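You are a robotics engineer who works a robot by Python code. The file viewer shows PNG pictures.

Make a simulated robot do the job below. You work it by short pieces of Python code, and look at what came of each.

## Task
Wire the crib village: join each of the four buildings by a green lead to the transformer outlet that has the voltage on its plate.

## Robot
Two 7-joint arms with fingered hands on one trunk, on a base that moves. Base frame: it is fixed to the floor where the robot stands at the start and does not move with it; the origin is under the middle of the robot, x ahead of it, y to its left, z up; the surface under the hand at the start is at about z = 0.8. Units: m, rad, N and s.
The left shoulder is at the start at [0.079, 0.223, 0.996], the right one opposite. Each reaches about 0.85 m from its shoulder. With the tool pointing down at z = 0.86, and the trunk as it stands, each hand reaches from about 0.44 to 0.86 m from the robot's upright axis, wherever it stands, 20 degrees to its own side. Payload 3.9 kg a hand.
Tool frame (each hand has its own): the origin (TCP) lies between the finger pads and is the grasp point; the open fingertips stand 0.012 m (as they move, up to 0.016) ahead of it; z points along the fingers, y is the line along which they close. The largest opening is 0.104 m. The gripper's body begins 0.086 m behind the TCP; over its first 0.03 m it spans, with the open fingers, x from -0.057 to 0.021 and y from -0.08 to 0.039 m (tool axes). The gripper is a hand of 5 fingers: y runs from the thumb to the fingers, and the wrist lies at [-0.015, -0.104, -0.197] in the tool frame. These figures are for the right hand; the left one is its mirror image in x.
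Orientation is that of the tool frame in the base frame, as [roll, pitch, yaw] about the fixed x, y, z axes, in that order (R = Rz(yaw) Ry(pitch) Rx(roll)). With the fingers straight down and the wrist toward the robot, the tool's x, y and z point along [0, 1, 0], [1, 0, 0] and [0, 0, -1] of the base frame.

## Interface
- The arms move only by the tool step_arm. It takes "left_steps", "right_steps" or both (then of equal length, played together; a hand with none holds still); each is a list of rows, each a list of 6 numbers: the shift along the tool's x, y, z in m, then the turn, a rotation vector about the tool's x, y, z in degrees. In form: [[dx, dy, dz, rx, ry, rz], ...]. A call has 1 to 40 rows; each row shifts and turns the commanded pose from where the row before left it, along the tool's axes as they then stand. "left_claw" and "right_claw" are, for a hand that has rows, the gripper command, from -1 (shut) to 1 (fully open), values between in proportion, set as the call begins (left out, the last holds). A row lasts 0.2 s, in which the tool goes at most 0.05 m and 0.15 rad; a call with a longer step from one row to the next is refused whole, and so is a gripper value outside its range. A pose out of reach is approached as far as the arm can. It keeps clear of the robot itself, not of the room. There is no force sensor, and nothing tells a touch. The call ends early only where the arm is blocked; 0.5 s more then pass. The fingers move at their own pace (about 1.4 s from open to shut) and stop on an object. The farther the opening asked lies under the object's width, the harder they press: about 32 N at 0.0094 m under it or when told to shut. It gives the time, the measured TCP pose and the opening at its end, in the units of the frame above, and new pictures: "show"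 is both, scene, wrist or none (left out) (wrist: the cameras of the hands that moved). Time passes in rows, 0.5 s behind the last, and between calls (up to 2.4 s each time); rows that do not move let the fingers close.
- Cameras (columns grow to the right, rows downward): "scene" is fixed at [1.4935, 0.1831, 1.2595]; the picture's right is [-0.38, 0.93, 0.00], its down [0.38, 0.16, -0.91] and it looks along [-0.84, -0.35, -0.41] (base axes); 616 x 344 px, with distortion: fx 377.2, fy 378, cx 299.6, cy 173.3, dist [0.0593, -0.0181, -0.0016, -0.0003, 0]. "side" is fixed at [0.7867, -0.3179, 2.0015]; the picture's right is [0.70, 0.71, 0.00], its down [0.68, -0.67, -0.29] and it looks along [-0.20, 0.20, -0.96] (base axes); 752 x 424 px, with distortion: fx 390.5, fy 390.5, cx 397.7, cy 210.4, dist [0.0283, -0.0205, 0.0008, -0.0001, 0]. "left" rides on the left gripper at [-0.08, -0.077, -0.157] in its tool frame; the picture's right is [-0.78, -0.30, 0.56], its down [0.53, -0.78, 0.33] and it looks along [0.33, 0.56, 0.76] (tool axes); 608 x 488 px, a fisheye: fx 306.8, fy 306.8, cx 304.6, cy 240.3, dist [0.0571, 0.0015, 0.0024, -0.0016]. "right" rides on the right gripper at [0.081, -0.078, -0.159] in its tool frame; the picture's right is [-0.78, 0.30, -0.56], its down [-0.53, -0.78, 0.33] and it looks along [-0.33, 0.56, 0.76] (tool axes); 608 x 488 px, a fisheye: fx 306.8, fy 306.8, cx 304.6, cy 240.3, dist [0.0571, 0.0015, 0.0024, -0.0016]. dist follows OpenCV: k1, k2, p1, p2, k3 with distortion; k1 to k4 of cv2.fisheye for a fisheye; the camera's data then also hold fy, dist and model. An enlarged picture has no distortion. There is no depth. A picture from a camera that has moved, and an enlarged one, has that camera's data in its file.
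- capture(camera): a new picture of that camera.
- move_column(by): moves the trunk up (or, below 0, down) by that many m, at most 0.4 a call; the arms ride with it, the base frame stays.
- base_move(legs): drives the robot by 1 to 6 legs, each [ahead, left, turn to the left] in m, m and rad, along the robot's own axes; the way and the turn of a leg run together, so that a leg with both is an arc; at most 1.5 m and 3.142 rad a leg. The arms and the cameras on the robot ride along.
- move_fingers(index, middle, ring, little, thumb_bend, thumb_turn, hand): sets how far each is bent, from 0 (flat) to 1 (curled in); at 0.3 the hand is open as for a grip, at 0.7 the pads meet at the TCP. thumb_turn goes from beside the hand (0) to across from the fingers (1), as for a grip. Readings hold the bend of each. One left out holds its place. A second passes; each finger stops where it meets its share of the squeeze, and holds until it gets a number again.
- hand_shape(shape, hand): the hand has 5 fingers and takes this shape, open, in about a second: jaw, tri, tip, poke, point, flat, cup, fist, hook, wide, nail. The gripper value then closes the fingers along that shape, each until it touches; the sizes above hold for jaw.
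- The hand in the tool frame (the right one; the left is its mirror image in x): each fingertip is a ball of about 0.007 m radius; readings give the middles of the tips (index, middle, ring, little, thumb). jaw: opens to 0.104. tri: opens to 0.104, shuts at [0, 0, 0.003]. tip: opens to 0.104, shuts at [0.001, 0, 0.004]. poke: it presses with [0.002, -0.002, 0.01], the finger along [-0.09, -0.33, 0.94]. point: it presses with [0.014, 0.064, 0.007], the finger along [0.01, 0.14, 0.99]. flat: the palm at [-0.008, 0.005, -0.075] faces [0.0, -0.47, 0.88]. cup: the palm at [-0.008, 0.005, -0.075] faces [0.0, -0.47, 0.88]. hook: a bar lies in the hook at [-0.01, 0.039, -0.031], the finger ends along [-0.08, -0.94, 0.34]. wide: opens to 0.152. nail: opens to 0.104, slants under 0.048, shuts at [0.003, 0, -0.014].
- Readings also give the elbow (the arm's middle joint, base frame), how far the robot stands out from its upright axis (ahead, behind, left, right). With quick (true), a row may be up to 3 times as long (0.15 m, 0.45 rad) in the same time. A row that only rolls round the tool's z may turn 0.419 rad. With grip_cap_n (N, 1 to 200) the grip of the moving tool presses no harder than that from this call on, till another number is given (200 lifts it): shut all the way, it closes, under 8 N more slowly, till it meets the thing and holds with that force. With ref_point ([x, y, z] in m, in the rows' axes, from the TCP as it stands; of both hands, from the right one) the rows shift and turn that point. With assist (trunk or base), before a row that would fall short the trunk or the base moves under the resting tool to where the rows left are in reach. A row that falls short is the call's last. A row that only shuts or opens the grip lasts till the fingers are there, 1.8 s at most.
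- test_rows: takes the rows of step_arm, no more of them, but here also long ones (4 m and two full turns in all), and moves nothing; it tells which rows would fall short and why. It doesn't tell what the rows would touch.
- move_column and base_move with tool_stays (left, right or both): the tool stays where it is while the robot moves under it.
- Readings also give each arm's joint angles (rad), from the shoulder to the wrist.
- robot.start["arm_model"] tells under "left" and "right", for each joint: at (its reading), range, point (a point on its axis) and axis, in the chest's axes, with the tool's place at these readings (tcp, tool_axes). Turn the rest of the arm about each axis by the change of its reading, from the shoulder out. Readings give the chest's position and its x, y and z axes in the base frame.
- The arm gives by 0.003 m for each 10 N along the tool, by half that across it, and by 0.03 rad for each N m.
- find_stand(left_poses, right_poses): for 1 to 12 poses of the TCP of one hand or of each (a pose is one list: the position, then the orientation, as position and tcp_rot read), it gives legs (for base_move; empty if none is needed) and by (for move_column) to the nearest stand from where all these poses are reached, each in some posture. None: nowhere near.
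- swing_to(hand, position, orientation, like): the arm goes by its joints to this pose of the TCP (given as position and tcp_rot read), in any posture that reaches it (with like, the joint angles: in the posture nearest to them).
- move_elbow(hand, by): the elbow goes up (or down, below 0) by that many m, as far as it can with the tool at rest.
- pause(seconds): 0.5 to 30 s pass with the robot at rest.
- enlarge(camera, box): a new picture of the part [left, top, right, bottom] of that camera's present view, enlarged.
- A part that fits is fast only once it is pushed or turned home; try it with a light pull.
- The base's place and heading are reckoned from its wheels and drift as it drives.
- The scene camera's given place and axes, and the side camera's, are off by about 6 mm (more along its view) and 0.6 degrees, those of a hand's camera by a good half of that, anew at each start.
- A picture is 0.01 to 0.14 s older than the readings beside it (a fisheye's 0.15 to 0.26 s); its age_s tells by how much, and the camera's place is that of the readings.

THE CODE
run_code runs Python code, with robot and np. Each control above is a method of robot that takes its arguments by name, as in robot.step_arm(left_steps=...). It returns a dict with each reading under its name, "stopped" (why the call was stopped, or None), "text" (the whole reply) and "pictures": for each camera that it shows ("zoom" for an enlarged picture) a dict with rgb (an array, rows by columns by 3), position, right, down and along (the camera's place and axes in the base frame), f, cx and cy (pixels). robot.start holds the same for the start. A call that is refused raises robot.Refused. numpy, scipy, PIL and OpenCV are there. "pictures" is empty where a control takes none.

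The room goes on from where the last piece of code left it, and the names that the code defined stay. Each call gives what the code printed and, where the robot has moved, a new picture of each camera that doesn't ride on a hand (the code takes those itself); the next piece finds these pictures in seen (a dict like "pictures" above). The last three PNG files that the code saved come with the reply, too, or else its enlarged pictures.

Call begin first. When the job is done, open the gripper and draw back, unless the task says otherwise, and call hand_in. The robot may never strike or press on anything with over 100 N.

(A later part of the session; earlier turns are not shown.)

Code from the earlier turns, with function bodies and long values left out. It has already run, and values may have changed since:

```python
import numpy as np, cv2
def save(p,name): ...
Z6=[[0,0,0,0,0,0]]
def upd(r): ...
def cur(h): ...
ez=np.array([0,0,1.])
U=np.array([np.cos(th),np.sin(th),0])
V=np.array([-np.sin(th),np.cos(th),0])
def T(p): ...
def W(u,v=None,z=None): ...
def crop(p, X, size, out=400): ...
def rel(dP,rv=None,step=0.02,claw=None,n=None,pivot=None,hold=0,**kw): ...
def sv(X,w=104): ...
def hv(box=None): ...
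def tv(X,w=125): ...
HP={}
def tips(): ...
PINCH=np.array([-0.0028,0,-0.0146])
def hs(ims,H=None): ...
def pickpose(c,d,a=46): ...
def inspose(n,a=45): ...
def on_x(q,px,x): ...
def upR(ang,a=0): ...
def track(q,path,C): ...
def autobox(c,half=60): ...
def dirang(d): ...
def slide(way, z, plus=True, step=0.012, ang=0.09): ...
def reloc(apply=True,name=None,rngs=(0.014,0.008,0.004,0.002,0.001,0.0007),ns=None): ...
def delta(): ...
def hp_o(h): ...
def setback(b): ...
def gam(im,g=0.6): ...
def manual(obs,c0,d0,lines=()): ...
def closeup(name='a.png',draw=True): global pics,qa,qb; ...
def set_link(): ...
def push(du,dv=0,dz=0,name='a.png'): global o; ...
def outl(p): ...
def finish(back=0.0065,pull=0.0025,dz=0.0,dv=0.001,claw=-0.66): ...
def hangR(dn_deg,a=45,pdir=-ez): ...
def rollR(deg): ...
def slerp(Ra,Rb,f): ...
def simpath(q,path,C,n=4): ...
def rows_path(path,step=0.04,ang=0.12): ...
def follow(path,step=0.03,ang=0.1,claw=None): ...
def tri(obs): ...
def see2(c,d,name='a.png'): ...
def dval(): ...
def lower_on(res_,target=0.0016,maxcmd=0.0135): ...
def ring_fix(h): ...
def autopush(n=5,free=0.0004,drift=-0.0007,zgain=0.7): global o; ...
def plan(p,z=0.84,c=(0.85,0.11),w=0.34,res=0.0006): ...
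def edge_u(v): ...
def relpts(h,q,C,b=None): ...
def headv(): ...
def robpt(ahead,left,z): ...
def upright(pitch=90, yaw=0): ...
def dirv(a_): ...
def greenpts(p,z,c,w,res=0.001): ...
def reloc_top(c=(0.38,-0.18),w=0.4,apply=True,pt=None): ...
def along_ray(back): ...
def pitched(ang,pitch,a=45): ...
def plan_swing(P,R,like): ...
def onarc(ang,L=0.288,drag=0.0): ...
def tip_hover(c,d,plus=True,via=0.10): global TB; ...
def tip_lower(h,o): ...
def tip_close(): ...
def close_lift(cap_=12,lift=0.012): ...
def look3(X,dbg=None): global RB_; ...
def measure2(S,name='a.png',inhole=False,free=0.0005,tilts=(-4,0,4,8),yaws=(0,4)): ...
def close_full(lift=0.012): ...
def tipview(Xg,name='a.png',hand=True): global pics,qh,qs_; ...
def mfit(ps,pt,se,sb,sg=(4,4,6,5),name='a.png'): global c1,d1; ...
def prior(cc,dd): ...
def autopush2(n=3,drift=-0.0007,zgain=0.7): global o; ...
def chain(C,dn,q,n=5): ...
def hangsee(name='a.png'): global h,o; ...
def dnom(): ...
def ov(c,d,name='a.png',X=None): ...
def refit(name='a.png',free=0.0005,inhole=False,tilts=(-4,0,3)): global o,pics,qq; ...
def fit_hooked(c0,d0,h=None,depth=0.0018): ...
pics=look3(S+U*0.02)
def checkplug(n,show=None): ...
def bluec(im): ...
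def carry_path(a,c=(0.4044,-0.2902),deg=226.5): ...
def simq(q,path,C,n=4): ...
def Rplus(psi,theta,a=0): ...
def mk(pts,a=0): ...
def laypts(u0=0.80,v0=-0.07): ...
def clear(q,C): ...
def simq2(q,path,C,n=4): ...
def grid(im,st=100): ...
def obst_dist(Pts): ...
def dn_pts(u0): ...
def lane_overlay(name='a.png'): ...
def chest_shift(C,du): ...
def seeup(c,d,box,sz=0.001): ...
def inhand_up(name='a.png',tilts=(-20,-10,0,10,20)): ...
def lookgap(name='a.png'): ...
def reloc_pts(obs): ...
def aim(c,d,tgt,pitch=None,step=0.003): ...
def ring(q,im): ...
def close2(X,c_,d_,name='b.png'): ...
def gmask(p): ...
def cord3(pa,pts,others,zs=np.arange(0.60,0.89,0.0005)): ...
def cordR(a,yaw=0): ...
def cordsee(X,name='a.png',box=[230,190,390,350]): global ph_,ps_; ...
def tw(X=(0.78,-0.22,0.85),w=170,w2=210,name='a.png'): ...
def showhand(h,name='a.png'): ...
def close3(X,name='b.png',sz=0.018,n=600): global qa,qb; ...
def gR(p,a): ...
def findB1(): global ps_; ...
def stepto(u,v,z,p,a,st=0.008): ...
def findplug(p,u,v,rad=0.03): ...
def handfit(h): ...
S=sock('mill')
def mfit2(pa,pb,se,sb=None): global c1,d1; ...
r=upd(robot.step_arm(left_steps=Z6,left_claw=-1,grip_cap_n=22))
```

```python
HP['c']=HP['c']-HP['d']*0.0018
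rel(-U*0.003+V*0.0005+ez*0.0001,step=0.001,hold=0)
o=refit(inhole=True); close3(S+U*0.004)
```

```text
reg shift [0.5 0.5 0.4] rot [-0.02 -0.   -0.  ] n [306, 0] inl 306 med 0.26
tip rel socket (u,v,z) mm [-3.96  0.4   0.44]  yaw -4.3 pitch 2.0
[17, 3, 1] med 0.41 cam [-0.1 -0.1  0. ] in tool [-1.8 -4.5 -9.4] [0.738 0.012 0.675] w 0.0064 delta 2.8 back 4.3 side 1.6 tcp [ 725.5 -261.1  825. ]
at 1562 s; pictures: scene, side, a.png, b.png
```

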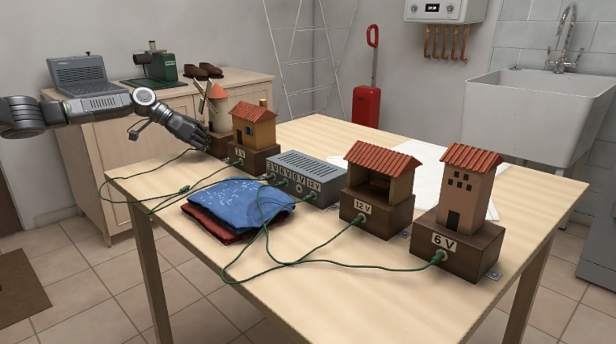

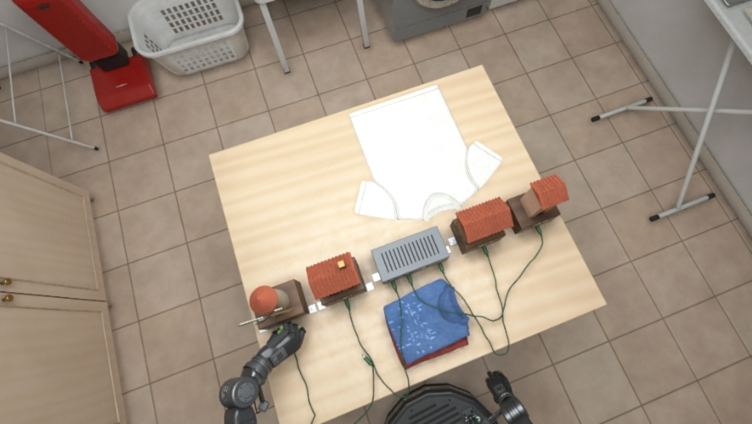

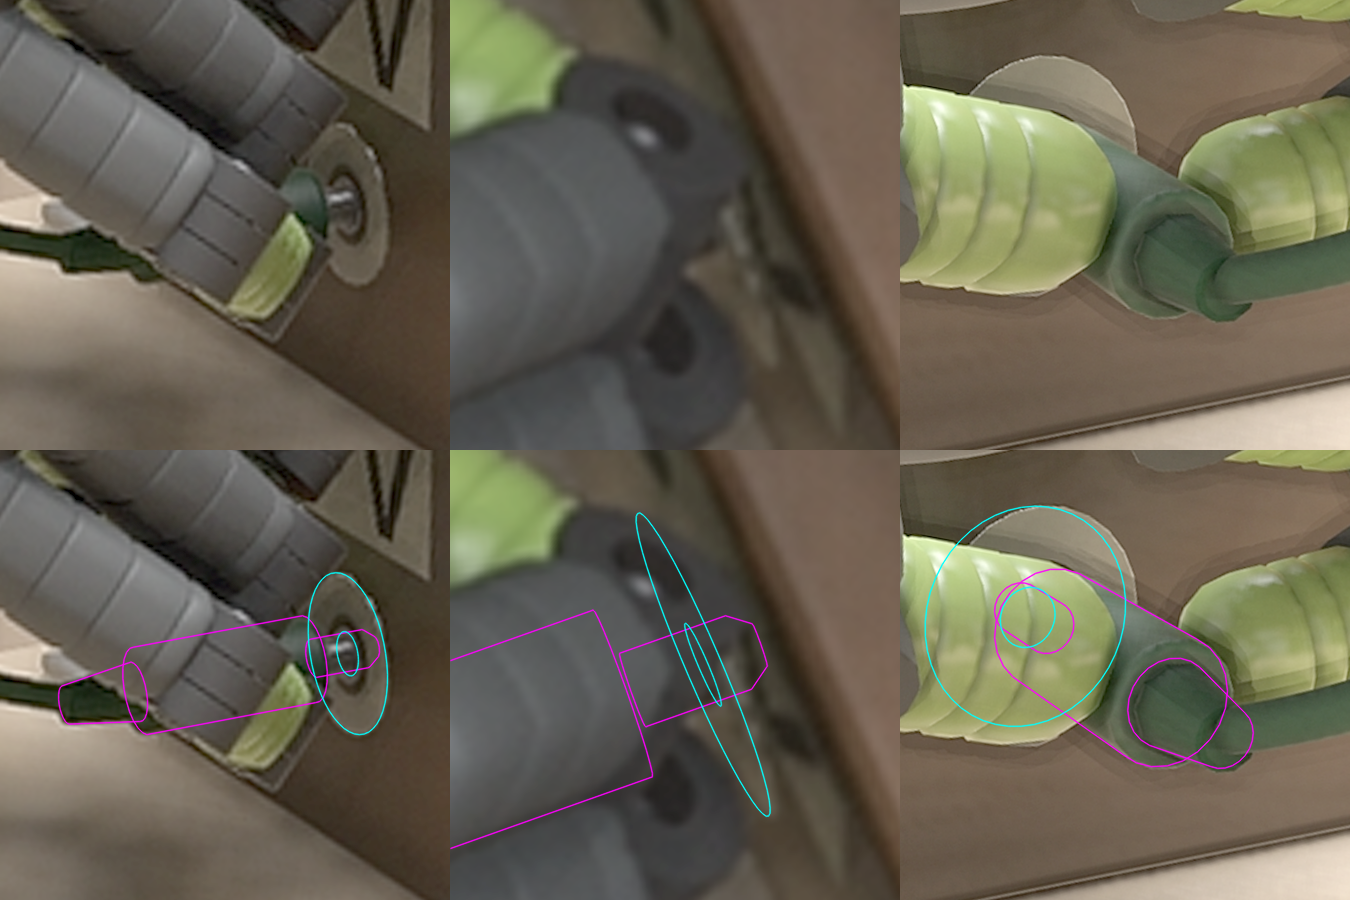

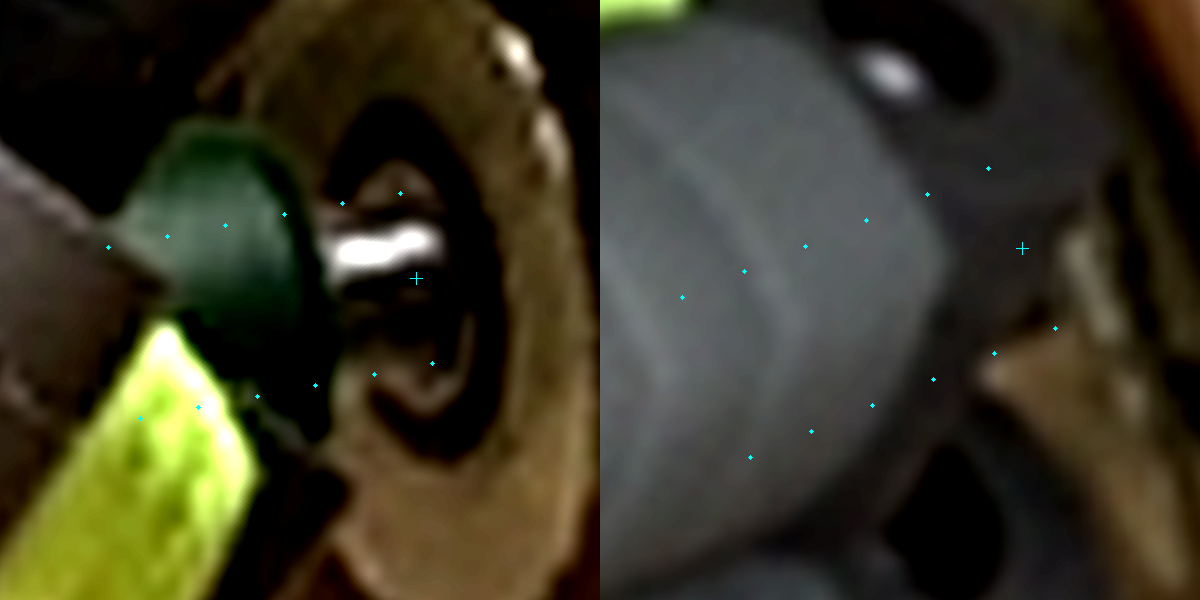

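```python
rel(-U*0.003+V*0.0011+ez*0.0002,step=0.001,hold=0)
o=refit(inhole=True); close3(S+U*0.004)
```

```text
reg shift [ 0.3  0.5 -0.7] rot [-0.03 -0.04  0.02] n [291, 0] inl 291 med 0.22
tip rel socket (u,v,z) mm [-7.69  1.14 -0.12]  yaw -4.9 pitch 0.9
[15, 4, 2] med 0.39 cam [-0.2 -0.4 -0.3] in tool [-1.8 -4.6 -9.1] [0.725 0.021 0.688] w 0.0065 delta 2.9 back 4.6 side 1.7 tcp [ 722.1 -260.3  825.3]
at 1563 s; pictures: scene, side, a.png, b.png
```

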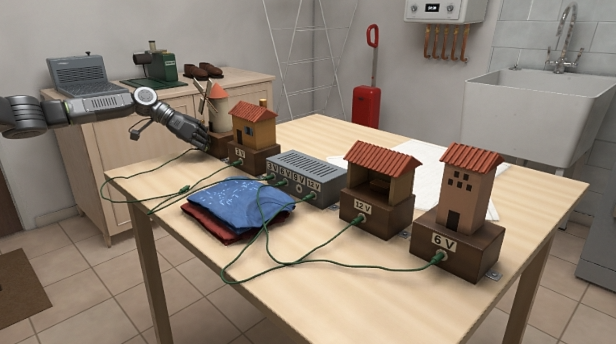

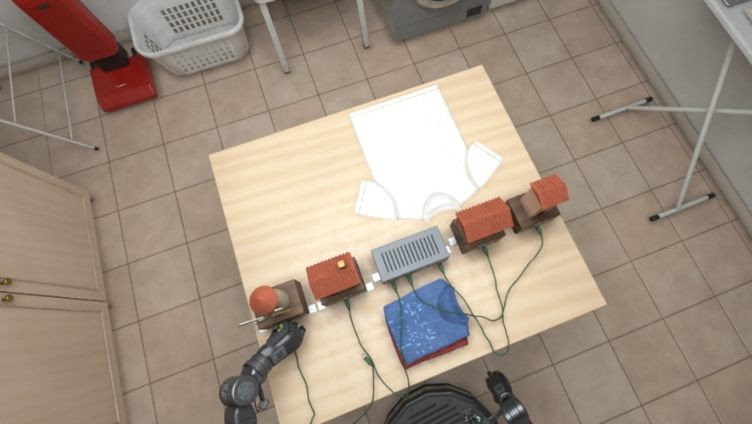

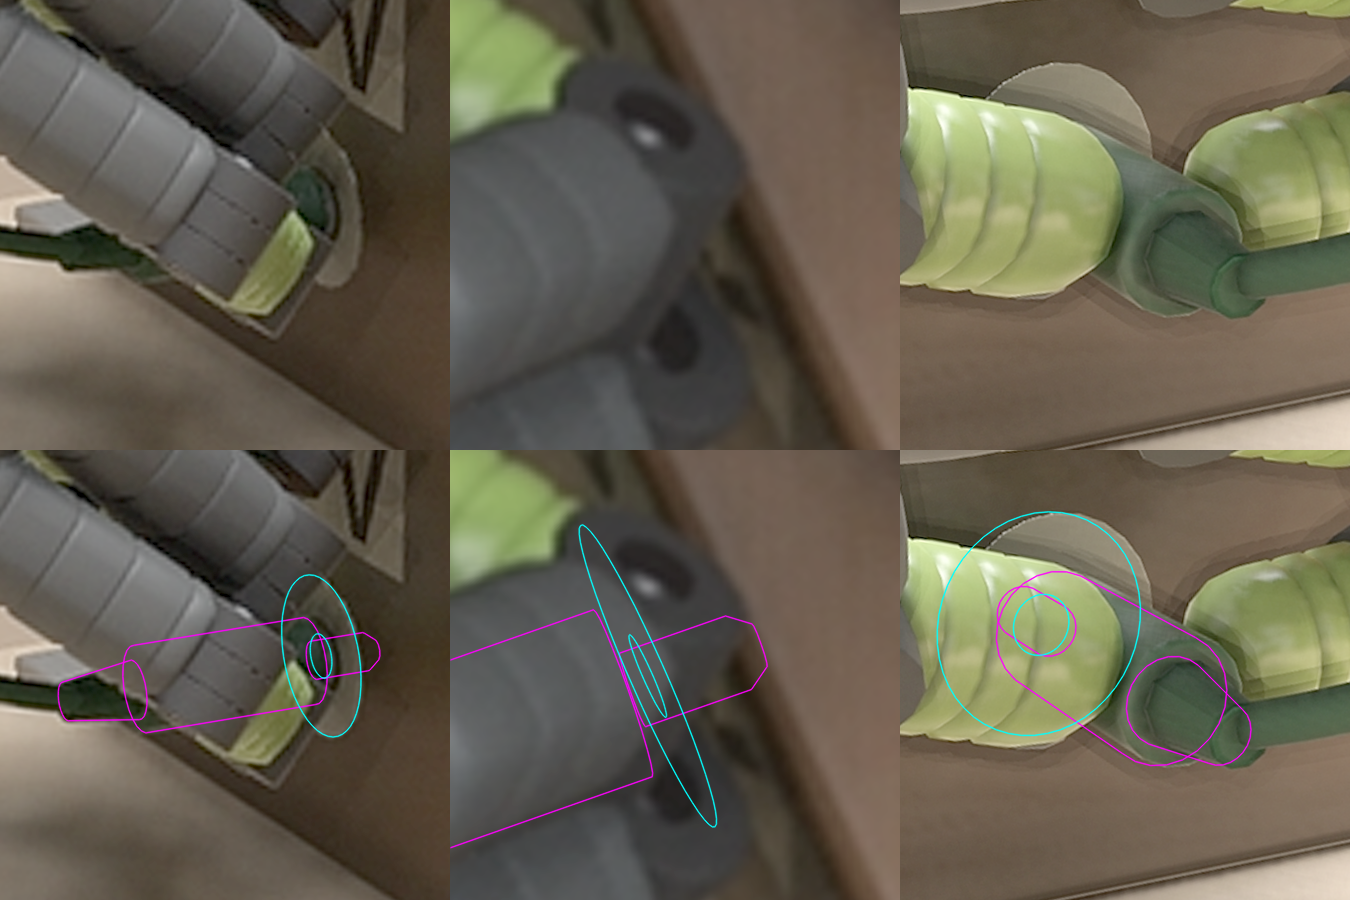

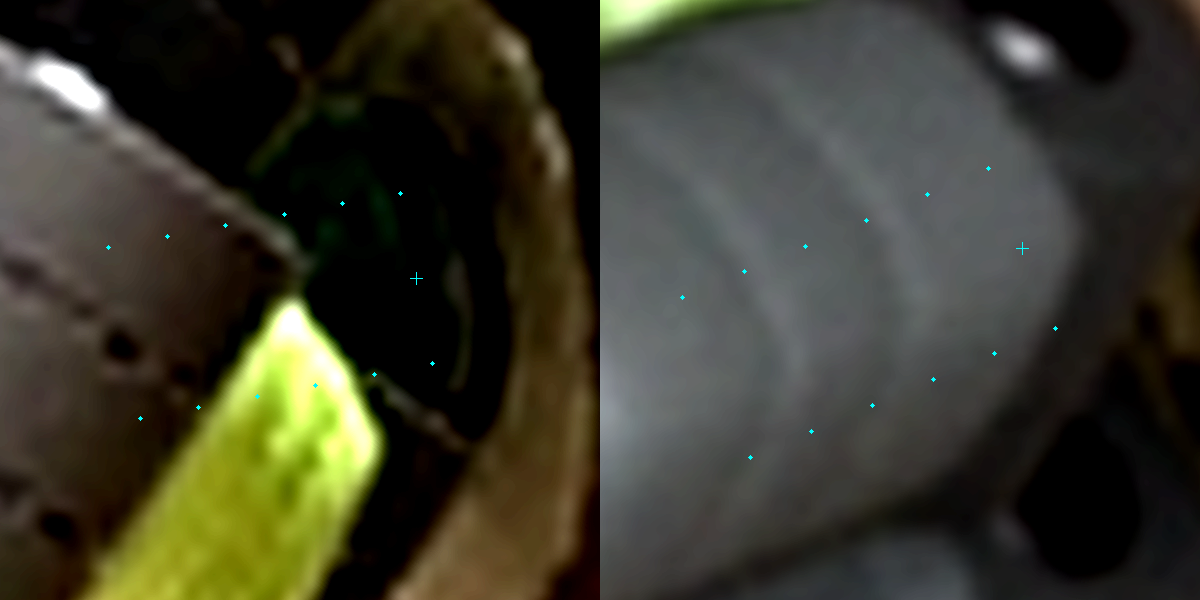

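```python
ims=[gam(crop(pics[1],S+U*0.018,0.05,500)['rgb'],0.55)]
for i in range(2):
    rel(-U*0.002+V*0.0003,step=0.001,hold=1)
    o=refit(inhole=True); ims.append(gam(crop(pics[1],S+U*0.018,0.05,500)['rgb'],0.55))
save(np.hstack(ims),'b.png')
```

```text
reg shift [ 0.5  0.9 -0.2] rot [-0.09 -0.02 -0.01] n [326, 1] inl 326 med 0.23
tip rel socket (u,v,z) mm [-7.94  0.44  0.19]  yaw -2.0 pitch 1.5
[14, 3, 3] med 0.58 cam [ 0.  -0.1 -0.2] in tool [ -2.8  -4.6 -10. ] [ 0.733 -0.029  0.68 ] w 0.0066 delta 3.0 back 3.3 side 1.7 tcp [ 720.3 -260.   825.5]
reg shift [ 1.1  0.3 -0.4] rot [ 0.01 -0.03 -0.01] n [321, 4] inl 323 med 0.24
tip rel socket (u,v,z) mm [-9.86  0.25  0.07]  yaw -0.4 pitch 0.4
[14, 3, 2] med 0.70 cam [-0.3 -0.4  0.3] in tool [-3.  -4.1 -9. ] [ 0.718 -0.055  0.693] w 0.0065 delta 3.4 back 4.7 side 1.4 tcp [ 719.3 -259.9  826.1]
at 1565 s; pictures: scene, side, a.png, b.png
```

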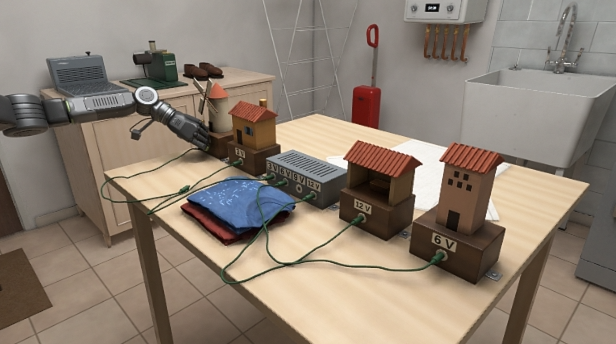

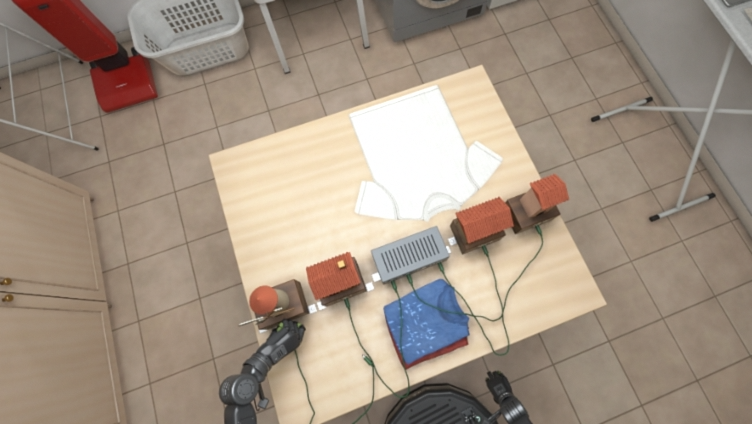

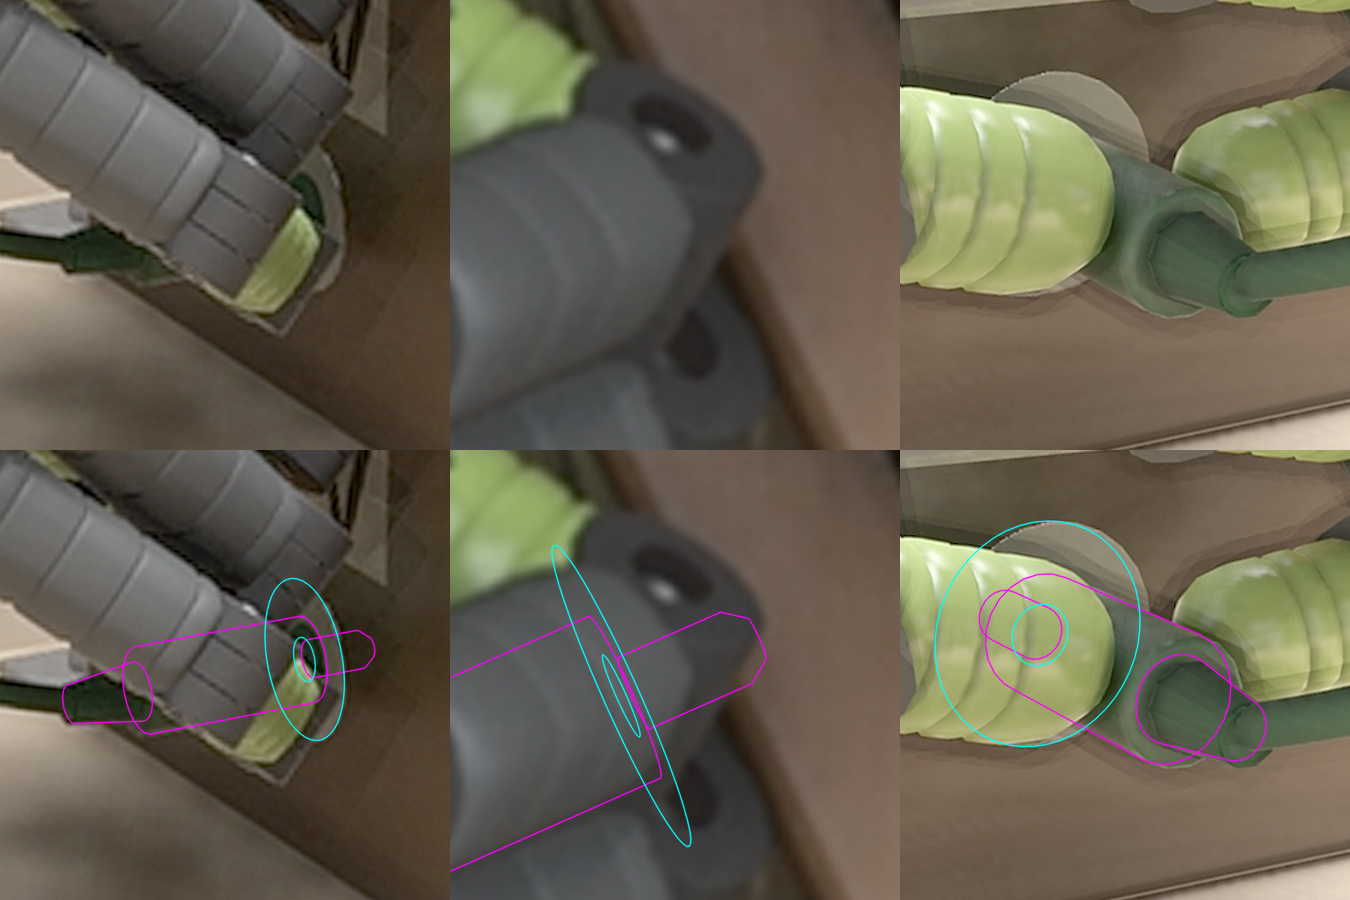

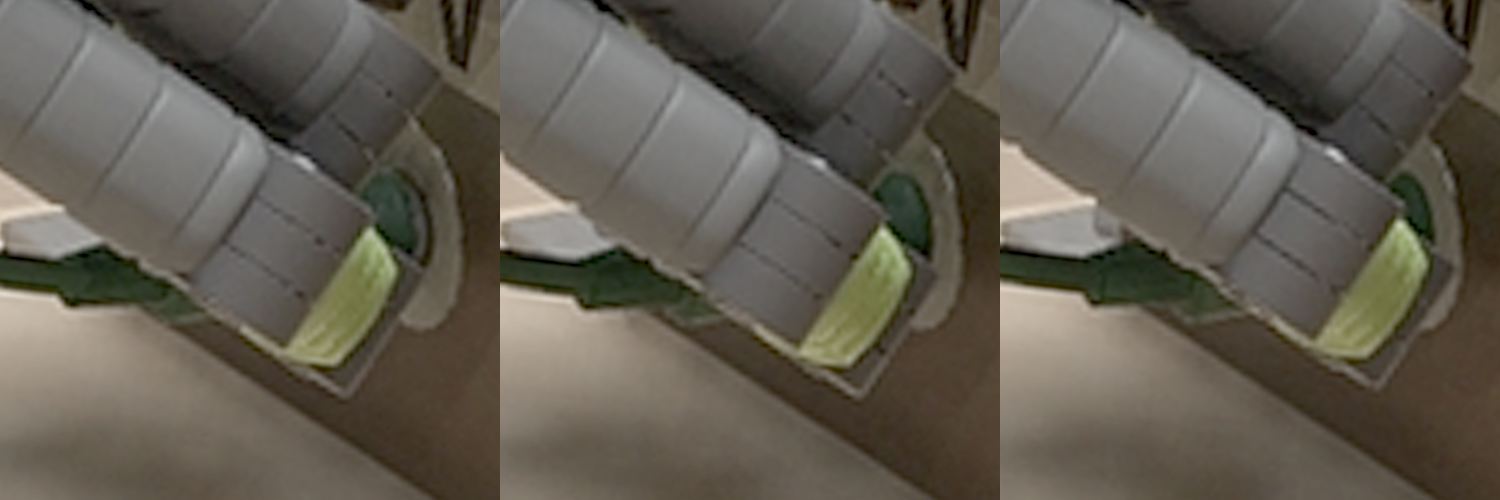

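```python
ims=[ims[-1]]
rel(-U*0.0018,step=0.001,hold=1)
o=refit(inhole=True); ims.append(gam(crop(pics[1],S+U*0.018,0.05,500)['rgb'],0.55))
save(np.hstack(ims),'b.png')
```

```text
reg shift [ 0.9  0.1 -0.4] rot [-0.   -0.02  0.03] n [338, 4] inl 340 med 0.27
tip rel socket (u,v,z) mm [-10.82   0.01   0.15]  yaw 0.1 pitch 0.4
[10, 1, 3] med 0.51 cam [-0.5 -0.4  0.5] in tool [-2.9 -3.8 -8.6] [ 0.718 -0.066  0.693] w 0.0065 delta 3.4 back 5.4 side 1.5 tcp [ 718.8 -260.2  826.2]
at 1566 s; pictures: scene, side, a.png, b.png
```

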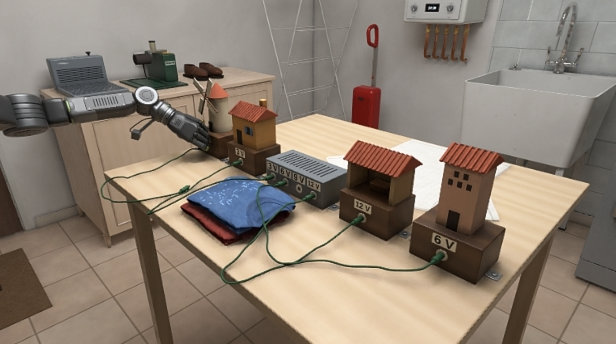

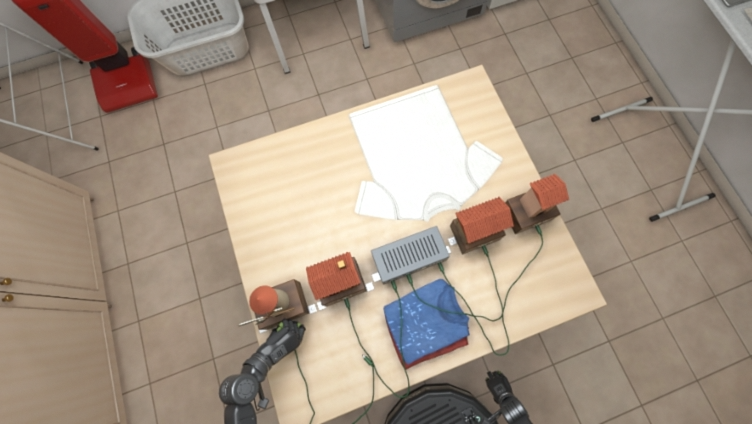

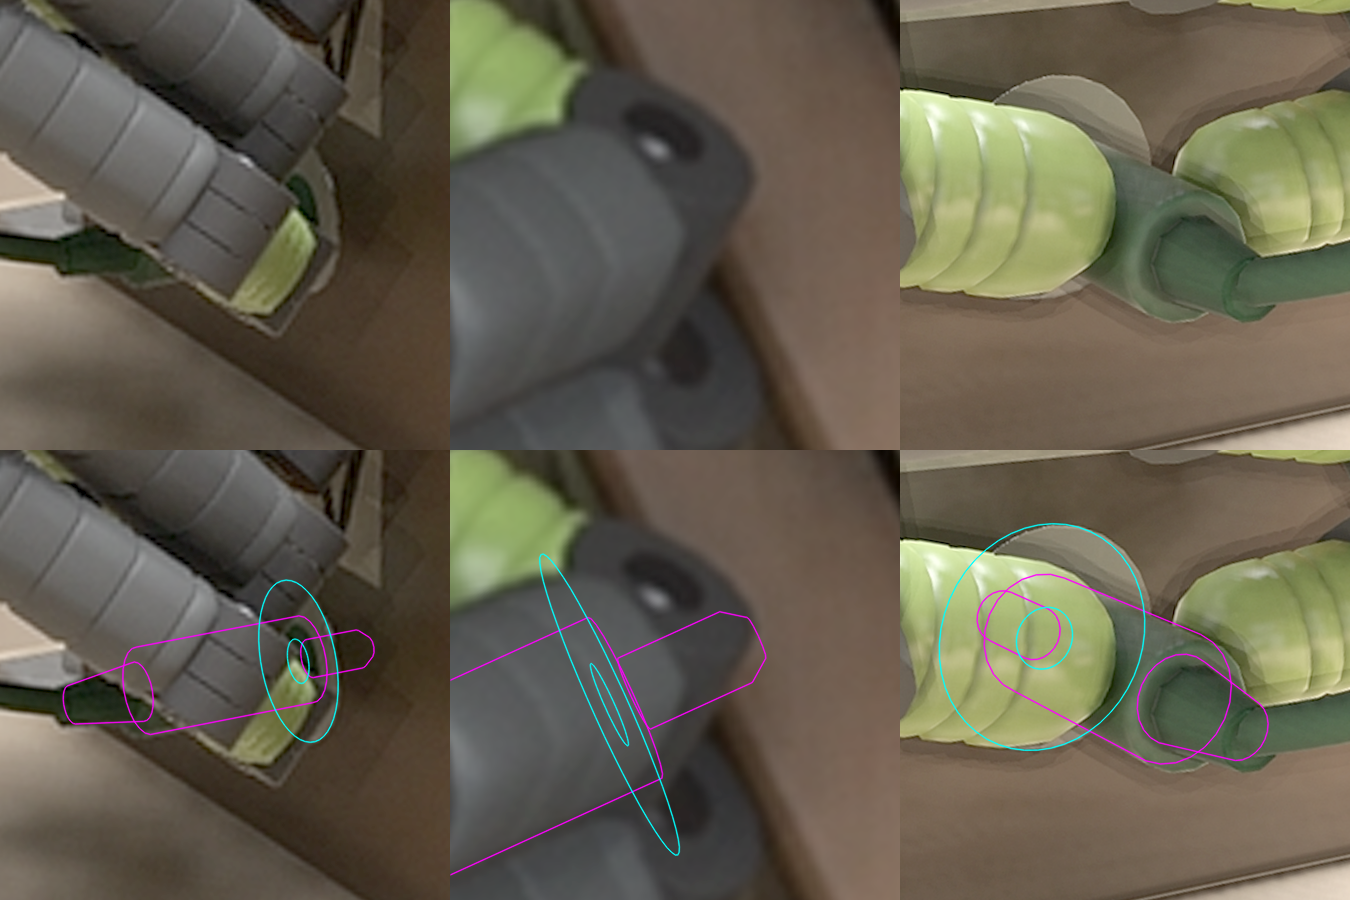

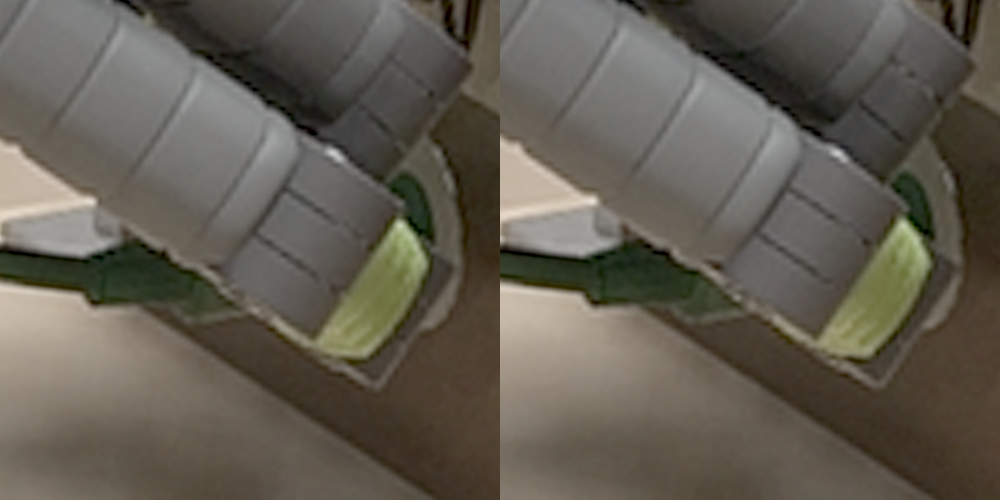

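```python
finish(back=0.0065,pull=0.002,dv=-0.0002,dz=0.0003)
checkplug('mill')
```

```text
reg shift [ 1.3  0.4 -0.6] rot [-0.02 -0.04 -0.02] n [306, 5] inl 307 med 0.26
 n [11, 2, 2] med 0.62 cam [-0.  -0.2 -0.3] in tool [-2.7 -4.1 -8.5] [ 0.728 -0.096  0.678] w 0.0055 tcp [ 719.1 -260.   826.3]
tip rel socket (u,v,z) mm [-10.15  -0.33   0.25]  yaw 2.1 pitch 1.5
reg shift [-0.4  0.3  0.9] rot [-0.01  0.01  0.02] n [314, 0] inl 314 med 0.23
 n [13, 4, 2] med 0.45 cam [ 0.1 -0.  -0.2] in tool [-3.  -4.3 -9. ] [ 0.72  -0.06   0.692] w 0.005 tcp [ 719.6 -260.2  826.4]
tip rel socket (u,v,z) mm [-9.16  0.01  0.15]  yaw -0.1 pitch 0.6
[[-0.0033, 0.0096, -0.0124], [-0.0034, -0.013, -0.0151]]
open 0.019
[25, 45]
tip rel socket (u,v,z) mm [-9.39  0.13 -0.04]  yaw 0.6 pitch 0.6
mill [25, 45] tip rel socket (u,v,z) mm [-9.38  0.12 -0.04]  yaw 0.6 pitch 0.6
at 1575 s; pictures: scene, side, b.png
```

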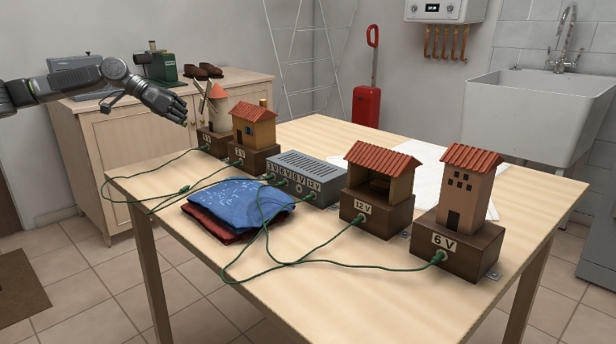

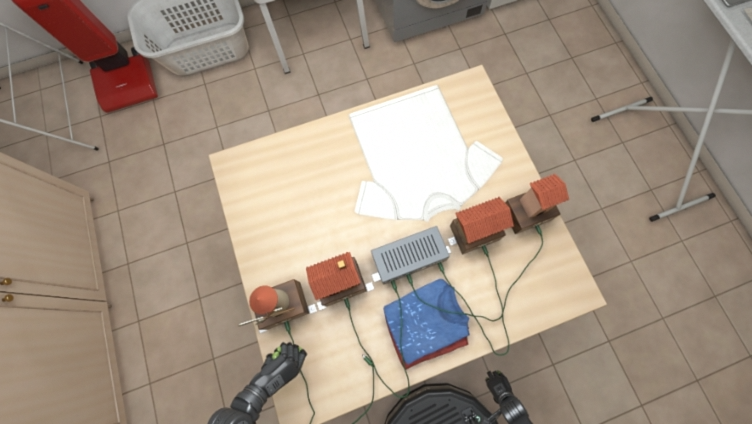

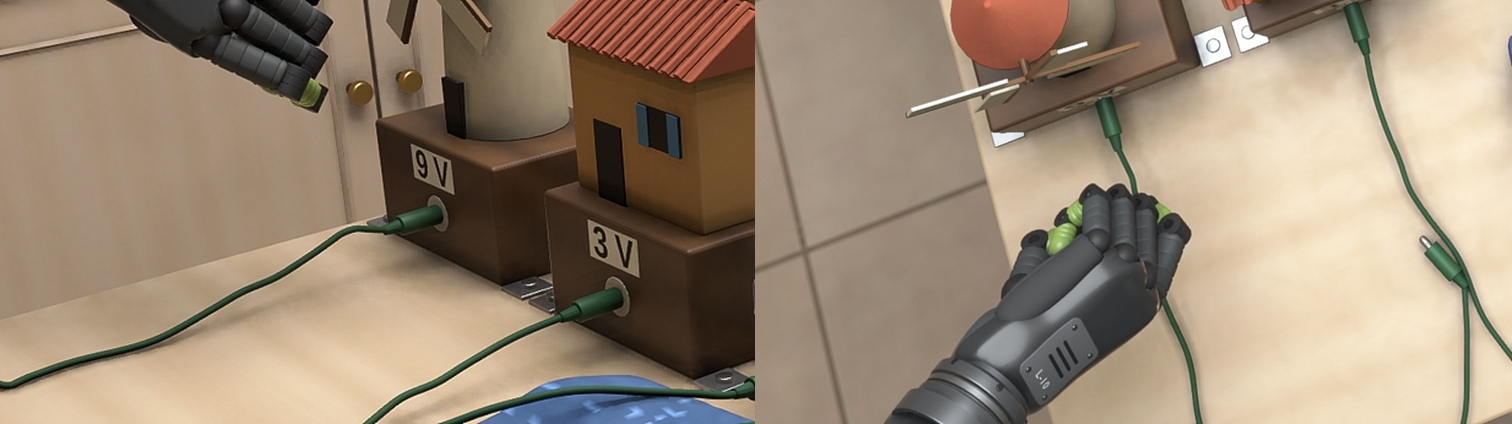

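```python
follow([((0.88,-0.26,0.97),gR(200,25))])
upd(robot.hand_shape(shape='tip',hand='left'))
ps_=sv(W(0.97,-0.13,0.80),110); pt_=tv(W(0.93,-0.12,0.81),125); ph_=hv([304,60,608,364])
save(hs([ps_,ph_],520),'b.png'); save(pt_['rgb'],'a.png')
```

```text
(0.88, -0.26, 0.97) err 2.6 [1.344, 1.096, -1.009, 1.897, 1.543, -1.114, -0.703] elbow [ 1.22 -0.49  1.07] w 0.0183
at 1578 s; pictures: scene, side, b.png, a.png
```

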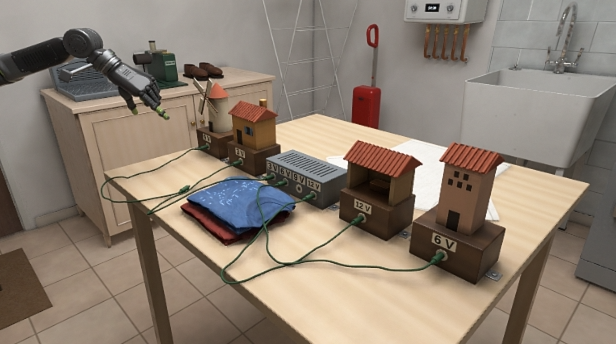

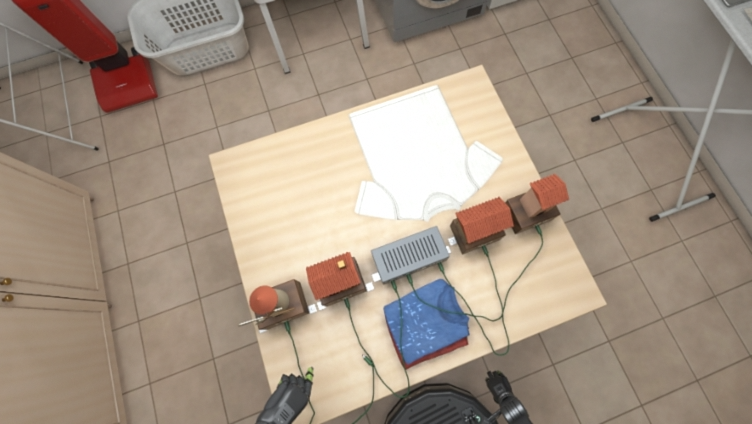

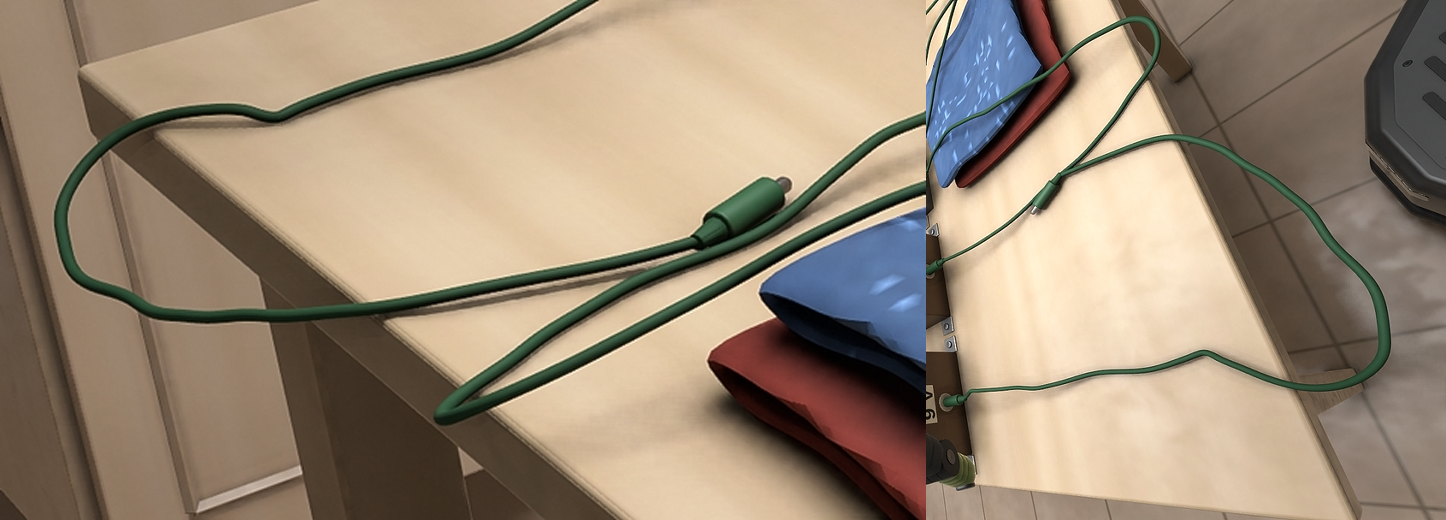

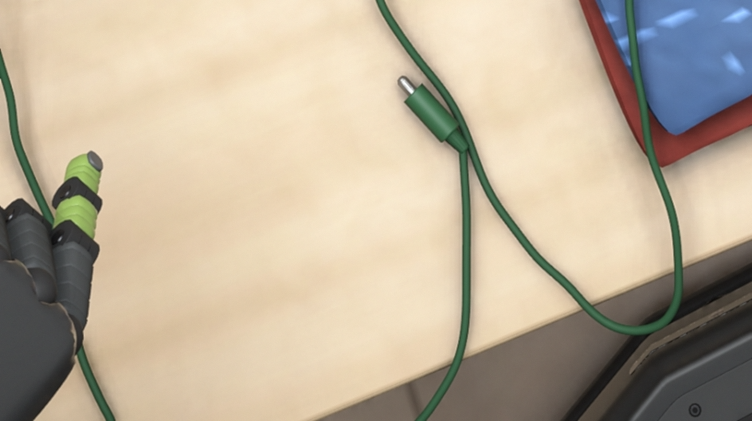

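```python
cord3(pt_,[(465,200),(466,260),(464,320),(458,360),(446,386),(432,406),(422,419)],[ps_,ph_],zs=np.arange(0.76,0.83,0.0003))
```

```text
(465, 200) [(0.7823, [0.941, -0.0834]), (0.7989, [0.9397, -0.0819]), (0.8083, [0.939, -0.0811])] [[0.8045, 0.816]]
(466, 260) [(0.7733, [0.9669, -0.0928]), (0.7871, [0.9655, -0.0915]), (0.8085, [0.9634, -0.0894])] [[0.8041, 0.8285]]
(464, 320) [(0.7683, [0.9918, -0.1031]), (0.8079, [0.9871, -0.099])] [[0.8041]]
(458, 360) [(0.8068, [1.0021, -0.1074])] [[0.7983]]
(446, 386) [(0.8051, [1.0106, -0.1164])] [[0.7735, 0.7756, 0.7777, 0.7914]]
(432, 406) [(0.8028, [1.0164, -0.1254])] [[0.779, 0.8056]]
(422, 419) [(0.8013, [1.0201, -0.1317])] [[0.7813, 0.8044]]
at 1578 s; pictures: none, as the robot has not moved
```

```python
upd(robot.hand_shape(shape='nail',hand='left'))
Xr=W(0.9634,-0.0894,0.8099); Rr_=gR(162,8); Pr=Xr-Rr_@PINCH
pth=[((0.93,-0.15,0.92),Rr_),(tuple(T(Pr+ez*0.04).round(4)),Rr_),(tuple(T(Pr+ez*0.008).round(4)),Rr_)]
rows,ends=rows_path(pth+[(tuple(T(Pr)),Rr_),((0.93,-0.17,0.81),gR(175,8))],0.04,0.12); t_=robot.test_rows(left_steps=rows)['text']; print(t_[:200])
if t_.startswith('every'):
    follow(pth[:2],claw=-0.66); follow(pth[2:],step=0.008)
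    cordsee(Xr)
```

```text
every row is in reach
left fingertips at the last pose, as now bent (base frame): [[0.792, -0.499, 0.808], [0.764, -0.554, 0.859], [0.748, -0.55, 0.868], [0.738, -0.547, 0.877], [0.739, -0.604, 0.808]
(0.93, -0.15, 0.92) err 2.3 [1.36, 0.782, -1.093, 1.684, 1.904, -1.438, -1.148] elbow [ 1.14 -0.44  1.04] w 0.0178
(np.float64(0.9588), np.float64(-0.0879), np.float64(0.8358)) err 3.5 [1.215, 0.716, -1.197, 1.794, 1.728, -1.239, -1.065] elbow [ 1.13 -0.42  1.  ] w 0.017
(np.float64(0.9588), np.float64(-0.0879), np.float64(0.8038)) err 1.0 [1.159, 0.705, -1.218, 1.77, 1.688, -1.199, -1.101] elbow [ 1.14 -0.42  0.99] w 0.017
[ 0.9593 -0.0872  0.8033] 0.017 [[-0.0023, 0.0163, -0.0125], [0.0081, -0.0033, -0.0474], [-0.0017, -0.0162, -0.0144]]
at 1585 s; pictures: scene, side, a.png
```

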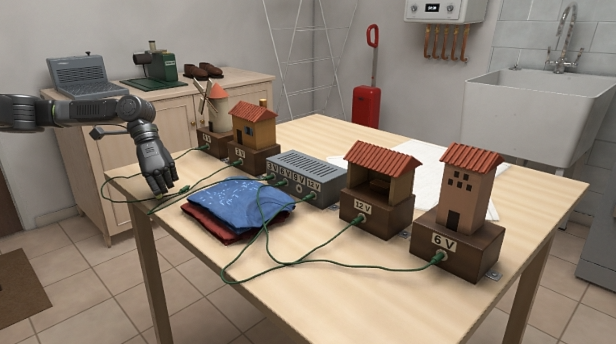

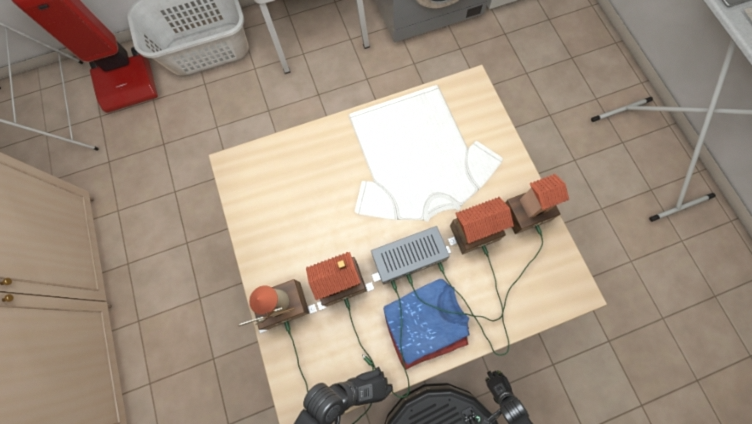

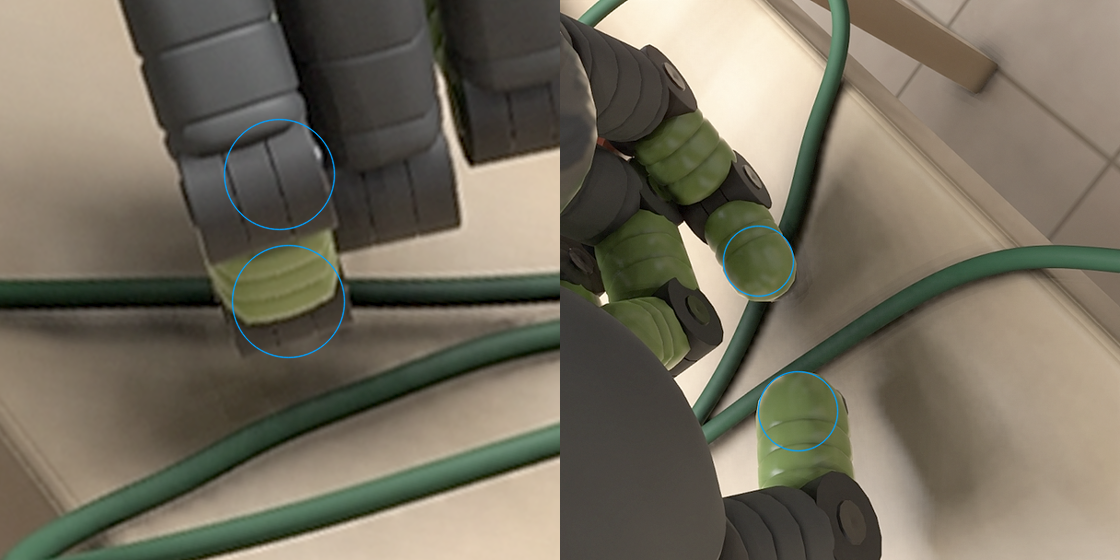

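```python
rel(-ez*0.0085,step=0.003,hold=1); print(T(cur('left')[0]))
r=upd(robot.step_arm(left_steps=Z6,left_claw=-1,grip_cap_n=5)); r=upd(robot.pause(seconds=0.8)); print(r['left_grip_width'])
rel(ez*0.015-V*0.003,step=0.005,hold=1)
cordsee(Xr+ez*0.012)
```

```text
[ 0.9609 -0.0876  0.7958]
0.0
[ 0.9602 -0.0903  0.8102] 0.0 [[-0.0039, 0.0042, -0.0118], [0.0089, -0.0033, -0.0569], [-0.0015, -0.0099, -0.0143]]
at 1589 s; pictures: scene, side, a.png
```

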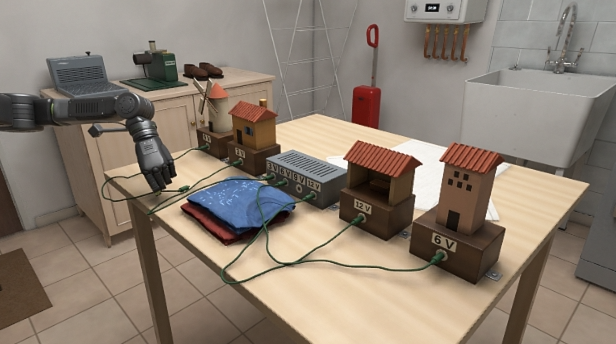

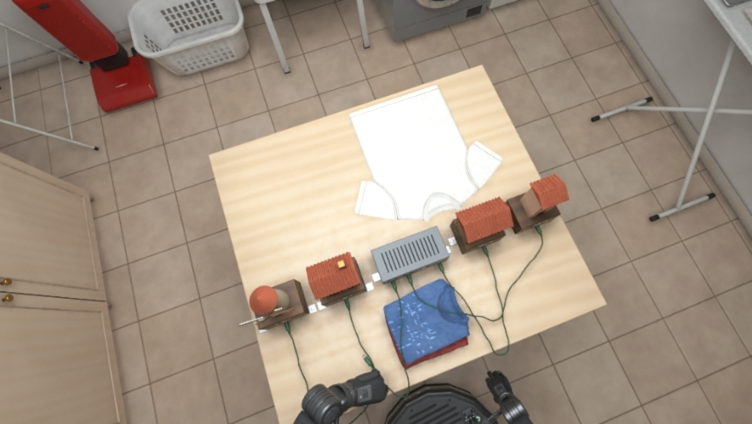

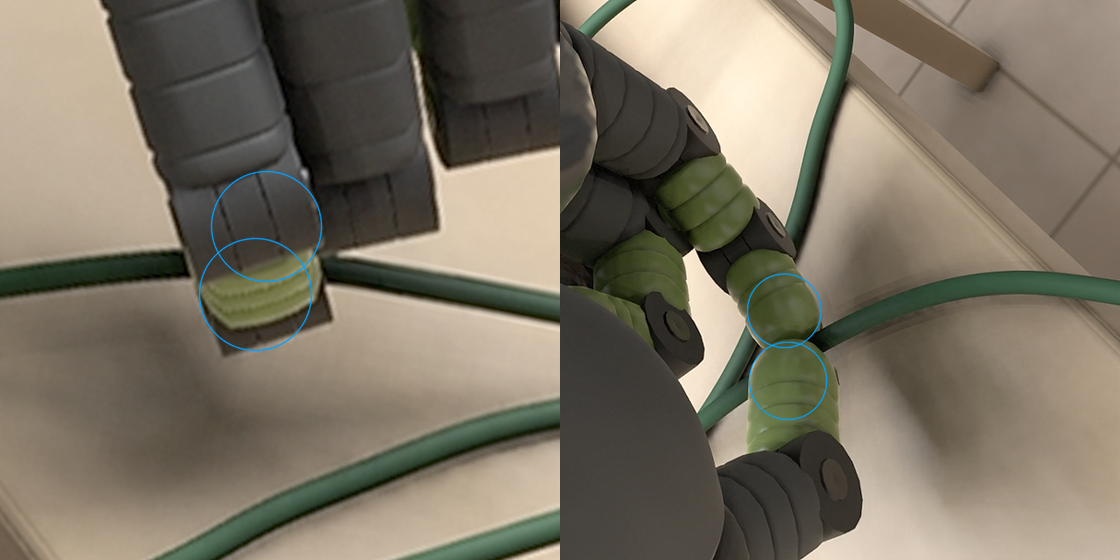

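```python
follow([((0.955,-0.13,0.81),gR(170,8)),((0.935,-0.165,0.808),gR(180,8))],step=0.006,ang=0.05)
save(hs([sv(W(0.92,-0.18,0.82),150),tv(W(0.87,-0.18,0.82),150)],480),'a.png')
```

```text
(0.955, -0.13, 0.81) err 1.2 [1.154, 0.829, -1.197, 1.813, 1.698, -1.15, -1.045] elbow [ 1.16 -0.45  1.  ] w 0.0
(0.935, -0.165, 0.808) err 1.0 [1.133, 0.892, -1.173, 1.787, 1.665, -1.093, -0.97] elbow [ 1.18 -0.46  1.  ] w 0.0
at 1593 s; pictures: scene, side, a.png
```

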